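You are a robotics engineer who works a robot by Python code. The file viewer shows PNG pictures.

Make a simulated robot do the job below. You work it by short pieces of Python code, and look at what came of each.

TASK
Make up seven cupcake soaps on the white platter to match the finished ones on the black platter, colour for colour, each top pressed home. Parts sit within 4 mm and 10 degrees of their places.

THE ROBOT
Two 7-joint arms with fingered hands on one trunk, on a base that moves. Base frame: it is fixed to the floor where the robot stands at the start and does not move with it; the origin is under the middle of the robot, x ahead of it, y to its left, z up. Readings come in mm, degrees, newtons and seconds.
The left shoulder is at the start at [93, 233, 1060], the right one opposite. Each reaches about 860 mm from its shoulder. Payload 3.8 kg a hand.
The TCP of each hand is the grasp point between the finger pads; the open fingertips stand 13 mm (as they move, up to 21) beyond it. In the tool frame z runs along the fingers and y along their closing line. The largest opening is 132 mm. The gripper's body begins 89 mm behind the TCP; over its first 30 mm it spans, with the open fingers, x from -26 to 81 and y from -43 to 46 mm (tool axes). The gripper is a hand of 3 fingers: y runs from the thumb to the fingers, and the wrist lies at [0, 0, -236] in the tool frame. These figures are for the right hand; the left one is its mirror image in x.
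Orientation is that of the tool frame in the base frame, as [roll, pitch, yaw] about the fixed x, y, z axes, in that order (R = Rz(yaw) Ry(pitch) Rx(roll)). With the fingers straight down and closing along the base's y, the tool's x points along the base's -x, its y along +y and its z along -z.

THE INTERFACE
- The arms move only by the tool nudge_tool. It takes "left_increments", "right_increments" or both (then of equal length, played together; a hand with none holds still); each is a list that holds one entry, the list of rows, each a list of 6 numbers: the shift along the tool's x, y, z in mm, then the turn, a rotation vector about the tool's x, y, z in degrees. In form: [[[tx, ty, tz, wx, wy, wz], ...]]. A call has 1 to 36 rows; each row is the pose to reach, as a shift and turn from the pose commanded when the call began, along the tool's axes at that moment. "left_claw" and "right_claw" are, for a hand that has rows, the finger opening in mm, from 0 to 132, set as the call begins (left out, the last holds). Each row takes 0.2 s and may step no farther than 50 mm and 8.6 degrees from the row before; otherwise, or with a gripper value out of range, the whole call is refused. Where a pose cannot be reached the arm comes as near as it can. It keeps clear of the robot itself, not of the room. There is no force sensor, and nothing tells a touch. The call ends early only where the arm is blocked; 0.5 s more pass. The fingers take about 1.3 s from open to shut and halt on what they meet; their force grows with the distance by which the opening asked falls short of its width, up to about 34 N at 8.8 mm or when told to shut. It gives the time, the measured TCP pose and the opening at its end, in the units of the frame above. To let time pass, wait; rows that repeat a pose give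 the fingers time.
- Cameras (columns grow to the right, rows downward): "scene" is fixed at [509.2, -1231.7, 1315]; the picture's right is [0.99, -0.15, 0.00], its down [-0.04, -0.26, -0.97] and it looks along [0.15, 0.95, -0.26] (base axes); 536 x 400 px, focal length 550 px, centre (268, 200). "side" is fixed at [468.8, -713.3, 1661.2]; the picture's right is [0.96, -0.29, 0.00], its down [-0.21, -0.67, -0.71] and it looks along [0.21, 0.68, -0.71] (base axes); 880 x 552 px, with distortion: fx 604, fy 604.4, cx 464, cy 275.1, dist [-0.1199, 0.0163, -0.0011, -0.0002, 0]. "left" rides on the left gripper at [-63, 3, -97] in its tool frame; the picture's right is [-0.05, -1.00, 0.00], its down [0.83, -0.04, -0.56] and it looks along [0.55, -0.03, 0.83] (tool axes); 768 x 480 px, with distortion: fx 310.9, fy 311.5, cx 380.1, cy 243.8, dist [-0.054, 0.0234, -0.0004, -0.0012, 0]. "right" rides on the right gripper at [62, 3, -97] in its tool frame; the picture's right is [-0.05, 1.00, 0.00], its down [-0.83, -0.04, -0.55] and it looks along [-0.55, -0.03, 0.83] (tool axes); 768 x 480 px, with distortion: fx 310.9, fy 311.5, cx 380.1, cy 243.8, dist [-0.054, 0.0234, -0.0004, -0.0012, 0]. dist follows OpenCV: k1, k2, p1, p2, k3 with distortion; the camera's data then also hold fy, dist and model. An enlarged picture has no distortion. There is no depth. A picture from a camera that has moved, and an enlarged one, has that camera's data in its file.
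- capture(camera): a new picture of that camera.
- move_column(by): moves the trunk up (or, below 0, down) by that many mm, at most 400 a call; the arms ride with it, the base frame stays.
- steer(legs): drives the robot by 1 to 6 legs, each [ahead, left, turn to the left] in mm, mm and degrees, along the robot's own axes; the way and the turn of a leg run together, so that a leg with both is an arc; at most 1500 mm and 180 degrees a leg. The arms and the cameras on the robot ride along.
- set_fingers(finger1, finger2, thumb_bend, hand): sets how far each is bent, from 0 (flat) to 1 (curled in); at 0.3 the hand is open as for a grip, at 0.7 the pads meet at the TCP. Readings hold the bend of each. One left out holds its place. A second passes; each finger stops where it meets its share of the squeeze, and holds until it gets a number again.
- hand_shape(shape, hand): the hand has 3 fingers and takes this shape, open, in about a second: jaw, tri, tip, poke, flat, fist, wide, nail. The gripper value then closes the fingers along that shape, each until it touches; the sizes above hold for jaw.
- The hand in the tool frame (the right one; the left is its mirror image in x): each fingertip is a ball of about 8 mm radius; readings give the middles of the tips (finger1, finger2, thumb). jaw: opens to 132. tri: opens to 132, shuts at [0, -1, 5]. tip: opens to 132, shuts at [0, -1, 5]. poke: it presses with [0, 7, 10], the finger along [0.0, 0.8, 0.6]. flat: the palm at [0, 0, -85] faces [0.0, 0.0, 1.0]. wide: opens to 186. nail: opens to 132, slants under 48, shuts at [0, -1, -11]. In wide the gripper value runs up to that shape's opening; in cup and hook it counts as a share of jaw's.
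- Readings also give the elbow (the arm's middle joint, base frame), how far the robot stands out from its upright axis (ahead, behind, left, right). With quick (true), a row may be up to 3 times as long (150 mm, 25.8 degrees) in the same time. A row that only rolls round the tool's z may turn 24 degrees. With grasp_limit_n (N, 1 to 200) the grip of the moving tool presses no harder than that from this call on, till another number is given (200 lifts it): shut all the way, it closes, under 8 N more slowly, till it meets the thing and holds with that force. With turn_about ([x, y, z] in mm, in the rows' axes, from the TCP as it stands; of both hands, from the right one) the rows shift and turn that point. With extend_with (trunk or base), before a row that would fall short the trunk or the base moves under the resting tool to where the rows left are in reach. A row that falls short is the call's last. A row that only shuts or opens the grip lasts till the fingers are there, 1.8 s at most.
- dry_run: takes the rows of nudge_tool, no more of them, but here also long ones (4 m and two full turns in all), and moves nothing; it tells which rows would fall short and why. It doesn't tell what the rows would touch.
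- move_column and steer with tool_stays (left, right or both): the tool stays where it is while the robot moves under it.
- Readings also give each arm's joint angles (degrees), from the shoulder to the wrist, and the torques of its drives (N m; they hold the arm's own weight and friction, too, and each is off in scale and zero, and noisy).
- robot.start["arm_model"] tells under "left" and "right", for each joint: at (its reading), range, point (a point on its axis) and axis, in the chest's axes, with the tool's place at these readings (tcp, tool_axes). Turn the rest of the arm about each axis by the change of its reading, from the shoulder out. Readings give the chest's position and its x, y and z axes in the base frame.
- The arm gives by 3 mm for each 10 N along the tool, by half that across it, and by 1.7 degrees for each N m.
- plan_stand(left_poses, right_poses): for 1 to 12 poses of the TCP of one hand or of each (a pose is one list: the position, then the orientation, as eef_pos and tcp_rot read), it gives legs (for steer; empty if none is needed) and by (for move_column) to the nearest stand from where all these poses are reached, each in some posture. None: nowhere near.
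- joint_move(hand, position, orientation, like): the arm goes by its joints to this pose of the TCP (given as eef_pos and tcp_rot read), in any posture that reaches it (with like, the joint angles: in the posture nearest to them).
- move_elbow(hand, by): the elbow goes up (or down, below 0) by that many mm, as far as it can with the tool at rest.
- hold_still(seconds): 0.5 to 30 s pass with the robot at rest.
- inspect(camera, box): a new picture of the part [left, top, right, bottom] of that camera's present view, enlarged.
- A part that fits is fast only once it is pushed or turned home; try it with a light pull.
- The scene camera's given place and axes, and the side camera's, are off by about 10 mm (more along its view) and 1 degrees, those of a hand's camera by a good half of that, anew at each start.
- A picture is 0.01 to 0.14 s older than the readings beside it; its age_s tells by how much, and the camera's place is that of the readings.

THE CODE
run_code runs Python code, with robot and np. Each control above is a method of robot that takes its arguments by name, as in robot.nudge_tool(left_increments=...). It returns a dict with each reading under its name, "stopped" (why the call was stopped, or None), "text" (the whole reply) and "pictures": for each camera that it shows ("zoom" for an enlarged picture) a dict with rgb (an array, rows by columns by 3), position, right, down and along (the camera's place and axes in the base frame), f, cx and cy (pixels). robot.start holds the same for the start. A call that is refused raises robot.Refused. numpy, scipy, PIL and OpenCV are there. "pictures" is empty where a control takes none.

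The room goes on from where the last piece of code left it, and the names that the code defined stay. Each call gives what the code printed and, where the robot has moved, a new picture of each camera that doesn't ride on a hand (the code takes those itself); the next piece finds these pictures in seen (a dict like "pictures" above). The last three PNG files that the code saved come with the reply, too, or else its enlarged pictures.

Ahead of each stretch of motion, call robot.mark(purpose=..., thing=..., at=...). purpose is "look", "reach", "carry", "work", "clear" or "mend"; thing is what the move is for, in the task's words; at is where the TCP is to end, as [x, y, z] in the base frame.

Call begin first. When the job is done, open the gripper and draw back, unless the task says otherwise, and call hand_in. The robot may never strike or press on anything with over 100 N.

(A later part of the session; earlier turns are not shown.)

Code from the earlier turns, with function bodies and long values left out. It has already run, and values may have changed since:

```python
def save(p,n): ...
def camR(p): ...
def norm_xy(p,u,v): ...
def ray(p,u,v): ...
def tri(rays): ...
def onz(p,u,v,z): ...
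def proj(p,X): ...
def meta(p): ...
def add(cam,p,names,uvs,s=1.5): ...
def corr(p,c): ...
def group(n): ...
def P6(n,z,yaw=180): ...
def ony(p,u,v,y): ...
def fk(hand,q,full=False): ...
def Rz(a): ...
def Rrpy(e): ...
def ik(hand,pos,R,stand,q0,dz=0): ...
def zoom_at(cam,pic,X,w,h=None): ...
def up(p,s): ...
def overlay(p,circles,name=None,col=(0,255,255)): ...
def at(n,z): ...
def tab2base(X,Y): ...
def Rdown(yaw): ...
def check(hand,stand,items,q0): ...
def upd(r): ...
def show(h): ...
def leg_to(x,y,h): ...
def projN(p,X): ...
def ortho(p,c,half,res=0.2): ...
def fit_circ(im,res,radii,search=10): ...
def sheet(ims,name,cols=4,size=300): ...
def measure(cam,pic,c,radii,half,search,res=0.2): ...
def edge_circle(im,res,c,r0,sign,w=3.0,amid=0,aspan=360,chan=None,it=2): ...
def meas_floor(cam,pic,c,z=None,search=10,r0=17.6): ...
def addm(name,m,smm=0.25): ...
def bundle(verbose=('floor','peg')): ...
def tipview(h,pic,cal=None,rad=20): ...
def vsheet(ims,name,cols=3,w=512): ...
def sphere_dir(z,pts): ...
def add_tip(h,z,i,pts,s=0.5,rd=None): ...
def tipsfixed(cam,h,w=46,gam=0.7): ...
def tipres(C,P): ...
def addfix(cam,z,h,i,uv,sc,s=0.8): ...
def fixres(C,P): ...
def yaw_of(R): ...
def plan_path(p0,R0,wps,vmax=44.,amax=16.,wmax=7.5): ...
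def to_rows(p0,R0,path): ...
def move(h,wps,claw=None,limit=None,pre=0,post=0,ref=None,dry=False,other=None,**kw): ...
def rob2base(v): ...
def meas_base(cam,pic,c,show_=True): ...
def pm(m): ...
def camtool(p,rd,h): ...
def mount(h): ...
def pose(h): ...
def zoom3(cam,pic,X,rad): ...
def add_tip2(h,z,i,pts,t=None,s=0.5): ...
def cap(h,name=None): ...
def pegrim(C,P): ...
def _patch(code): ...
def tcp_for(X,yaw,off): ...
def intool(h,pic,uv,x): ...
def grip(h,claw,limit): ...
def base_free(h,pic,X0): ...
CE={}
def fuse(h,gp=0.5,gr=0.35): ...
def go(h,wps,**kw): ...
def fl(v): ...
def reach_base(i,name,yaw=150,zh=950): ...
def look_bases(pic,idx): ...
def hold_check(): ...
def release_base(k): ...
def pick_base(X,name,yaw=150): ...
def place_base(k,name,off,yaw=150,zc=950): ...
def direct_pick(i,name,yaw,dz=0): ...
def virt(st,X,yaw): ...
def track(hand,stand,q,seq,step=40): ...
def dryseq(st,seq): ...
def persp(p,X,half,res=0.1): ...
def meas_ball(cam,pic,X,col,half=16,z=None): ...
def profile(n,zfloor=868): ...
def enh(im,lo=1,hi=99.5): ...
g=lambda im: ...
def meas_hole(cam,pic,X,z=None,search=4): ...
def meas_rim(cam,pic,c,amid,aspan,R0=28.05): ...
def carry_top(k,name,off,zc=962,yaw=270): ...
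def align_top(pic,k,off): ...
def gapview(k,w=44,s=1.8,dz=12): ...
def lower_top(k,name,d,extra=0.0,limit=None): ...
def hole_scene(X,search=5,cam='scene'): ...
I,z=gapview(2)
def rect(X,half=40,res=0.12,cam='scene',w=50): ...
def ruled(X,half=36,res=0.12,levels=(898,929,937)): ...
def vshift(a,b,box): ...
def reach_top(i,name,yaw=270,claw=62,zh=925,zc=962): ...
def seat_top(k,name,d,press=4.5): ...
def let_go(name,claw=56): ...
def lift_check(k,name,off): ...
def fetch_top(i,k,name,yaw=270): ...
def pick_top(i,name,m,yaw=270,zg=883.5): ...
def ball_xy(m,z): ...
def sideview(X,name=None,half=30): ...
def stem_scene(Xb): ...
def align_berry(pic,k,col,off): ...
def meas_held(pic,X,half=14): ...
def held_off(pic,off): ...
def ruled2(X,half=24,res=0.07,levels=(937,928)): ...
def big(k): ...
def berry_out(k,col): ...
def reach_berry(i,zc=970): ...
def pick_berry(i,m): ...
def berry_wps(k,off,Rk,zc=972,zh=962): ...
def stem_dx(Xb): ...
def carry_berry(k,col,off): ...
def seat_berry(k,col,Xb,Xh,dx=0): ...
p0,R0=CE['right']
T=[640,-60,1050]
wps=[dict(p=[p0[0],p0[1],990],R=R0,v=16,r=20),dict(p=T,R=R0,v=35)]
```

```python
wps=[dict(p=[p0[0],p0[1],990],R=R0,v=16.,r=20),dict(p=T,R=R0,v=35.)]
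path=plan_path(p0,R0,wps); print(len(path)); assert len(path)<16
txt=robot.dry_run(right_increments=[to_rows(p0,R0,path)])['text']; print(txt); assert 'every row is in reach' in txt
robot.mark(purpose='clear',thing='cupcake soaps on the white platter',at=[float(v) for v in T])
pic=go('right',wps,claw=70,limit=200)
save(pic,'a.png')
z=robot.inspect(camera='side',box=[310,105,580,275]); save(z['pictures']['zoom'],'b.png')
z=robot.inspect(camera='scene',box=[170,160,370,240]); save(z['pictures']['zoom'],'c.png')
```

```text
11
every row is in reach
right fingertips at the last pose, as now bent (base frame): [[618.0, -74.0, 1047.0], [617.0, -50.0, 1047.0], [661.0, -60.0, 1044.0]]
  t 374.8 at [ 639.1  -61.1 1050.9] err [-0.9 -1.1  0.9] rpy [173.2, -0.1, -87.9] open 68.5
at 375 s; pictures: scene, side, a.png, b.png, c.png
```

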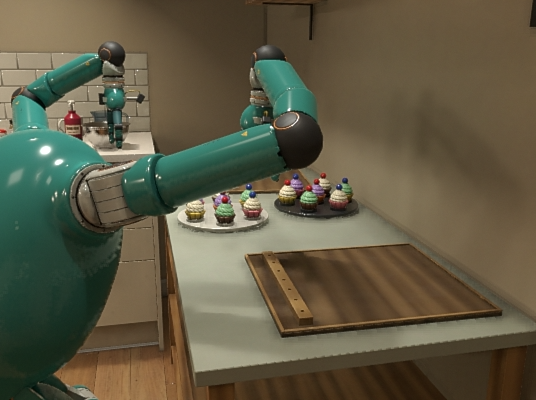

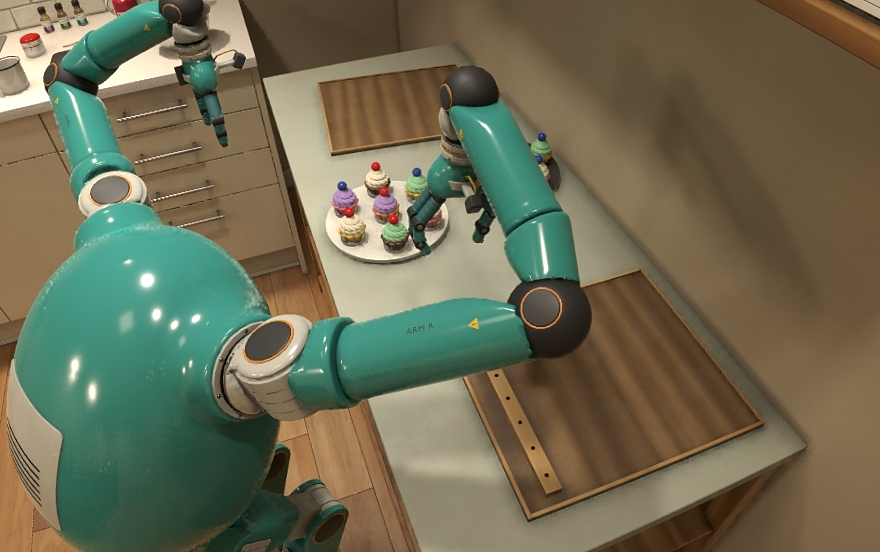

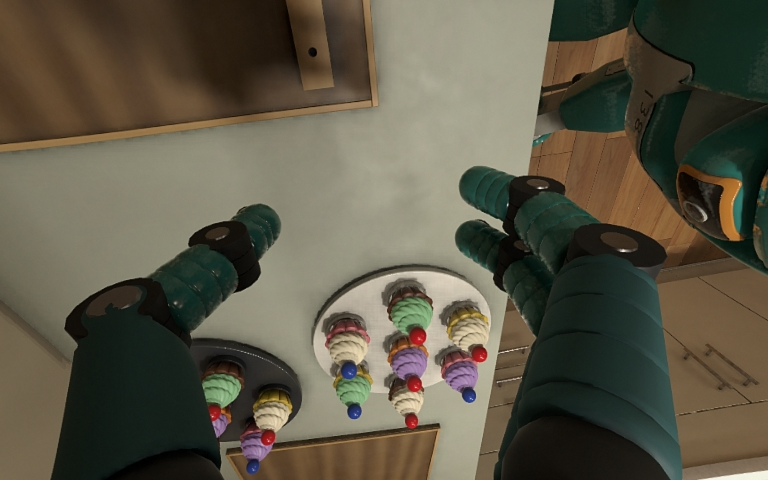

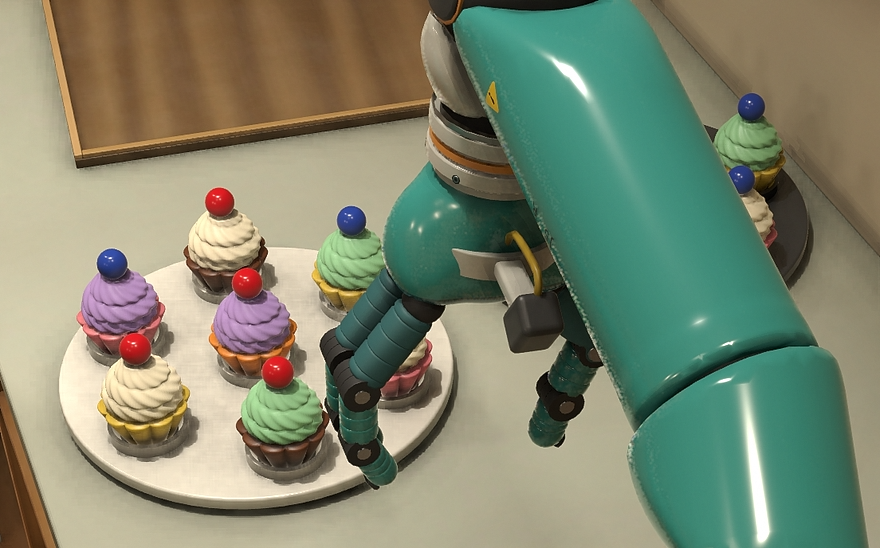

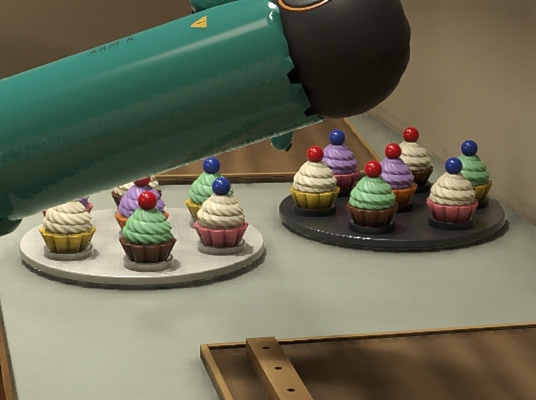

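```python
from PIL import Image
z1=robot.inspect(camera='scene',box=[175,178,272,238])['pictures']['zoom']['rgb']
z2=robot.inspect(camera='scene',box=[272,165,362,221])['pictures']['zoom']['rgb']
I=Image.new('RGB',(z1.shape[1]+z2.shape[1],max(z1.shape[0],z2.shape[0]))); I.paste(Image.fromarray(z1),(0,0)); I.paste(Image.fromarray(z2),(z1.shape[1],0)); I.resize((int(I.size[0]*1.4),int(I.size[1]*1.4)),Image.LANCZOS).save('a.png')
z=robot.inspect(camera='right',box=[280,262,540,440])['pictures']['zoom']['rgb']; Image.fromarray(z[::-1,::-1].copy()).save('b.png')
z=robot.inspect(camera='side',box=[320,155,460,268])['pictures']['zoom']['rgb']; Image.fromarray(z).save('c.png')
```

```text
at 375 s; pictures: a.png, b.png, c.png
```

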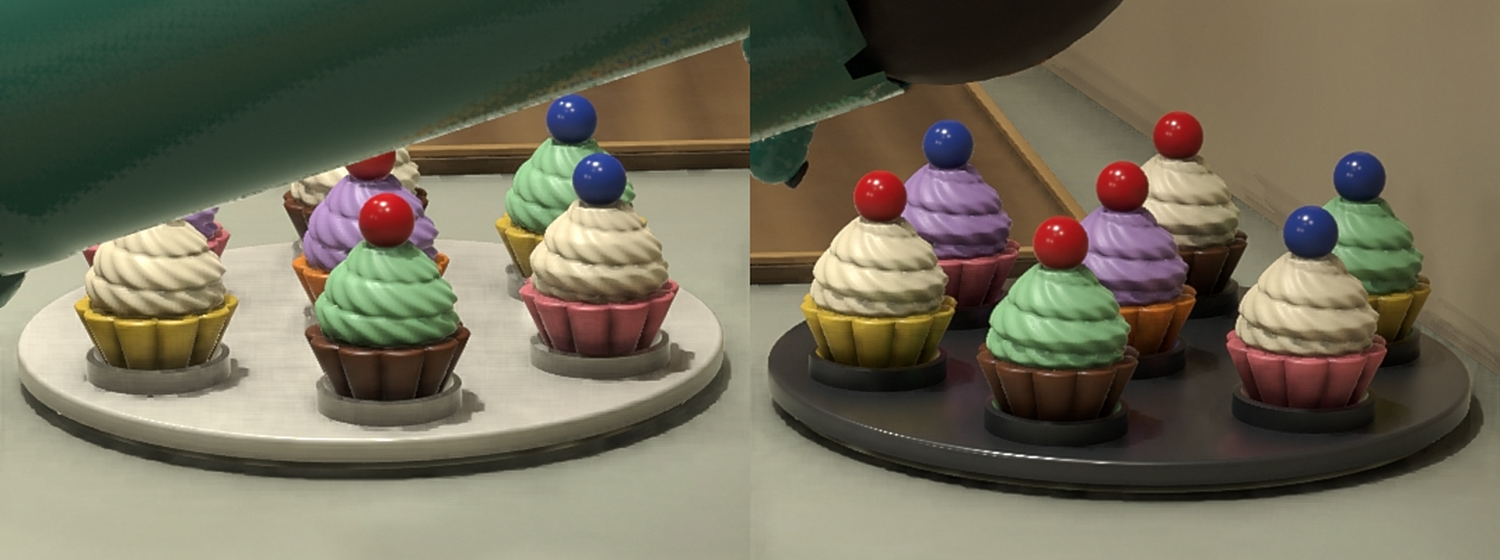

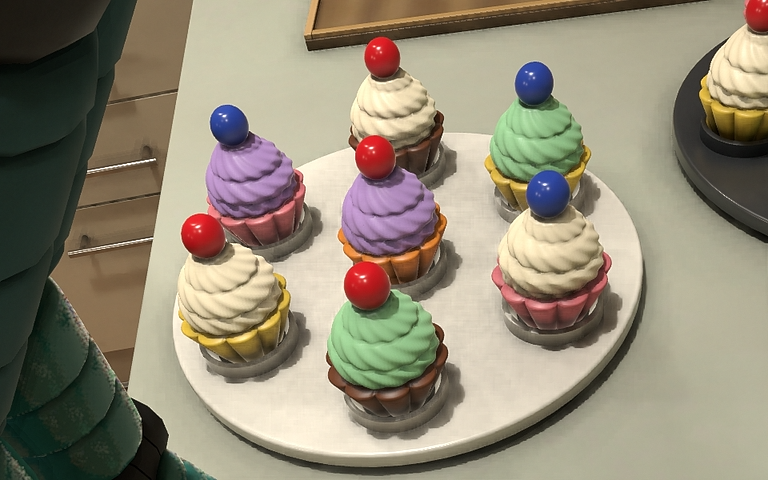

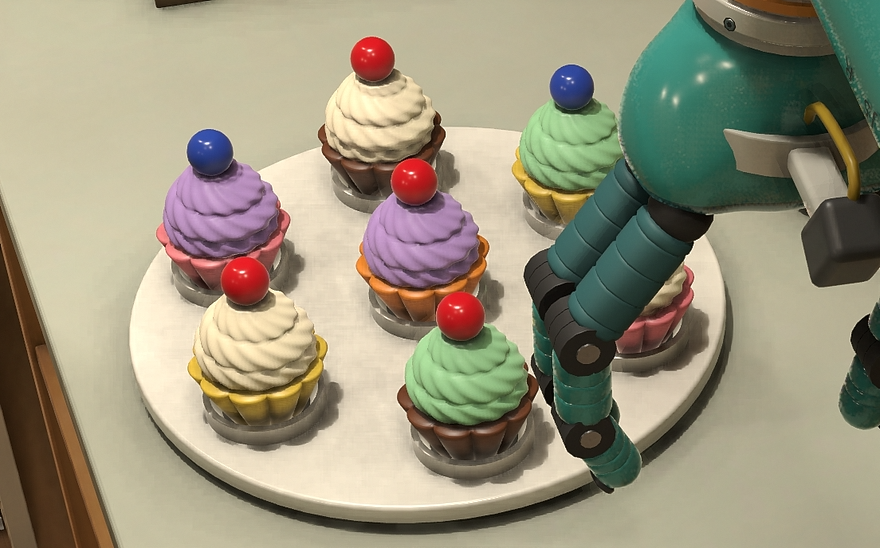

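Request:
hand_in()

```text
Handed in.
```

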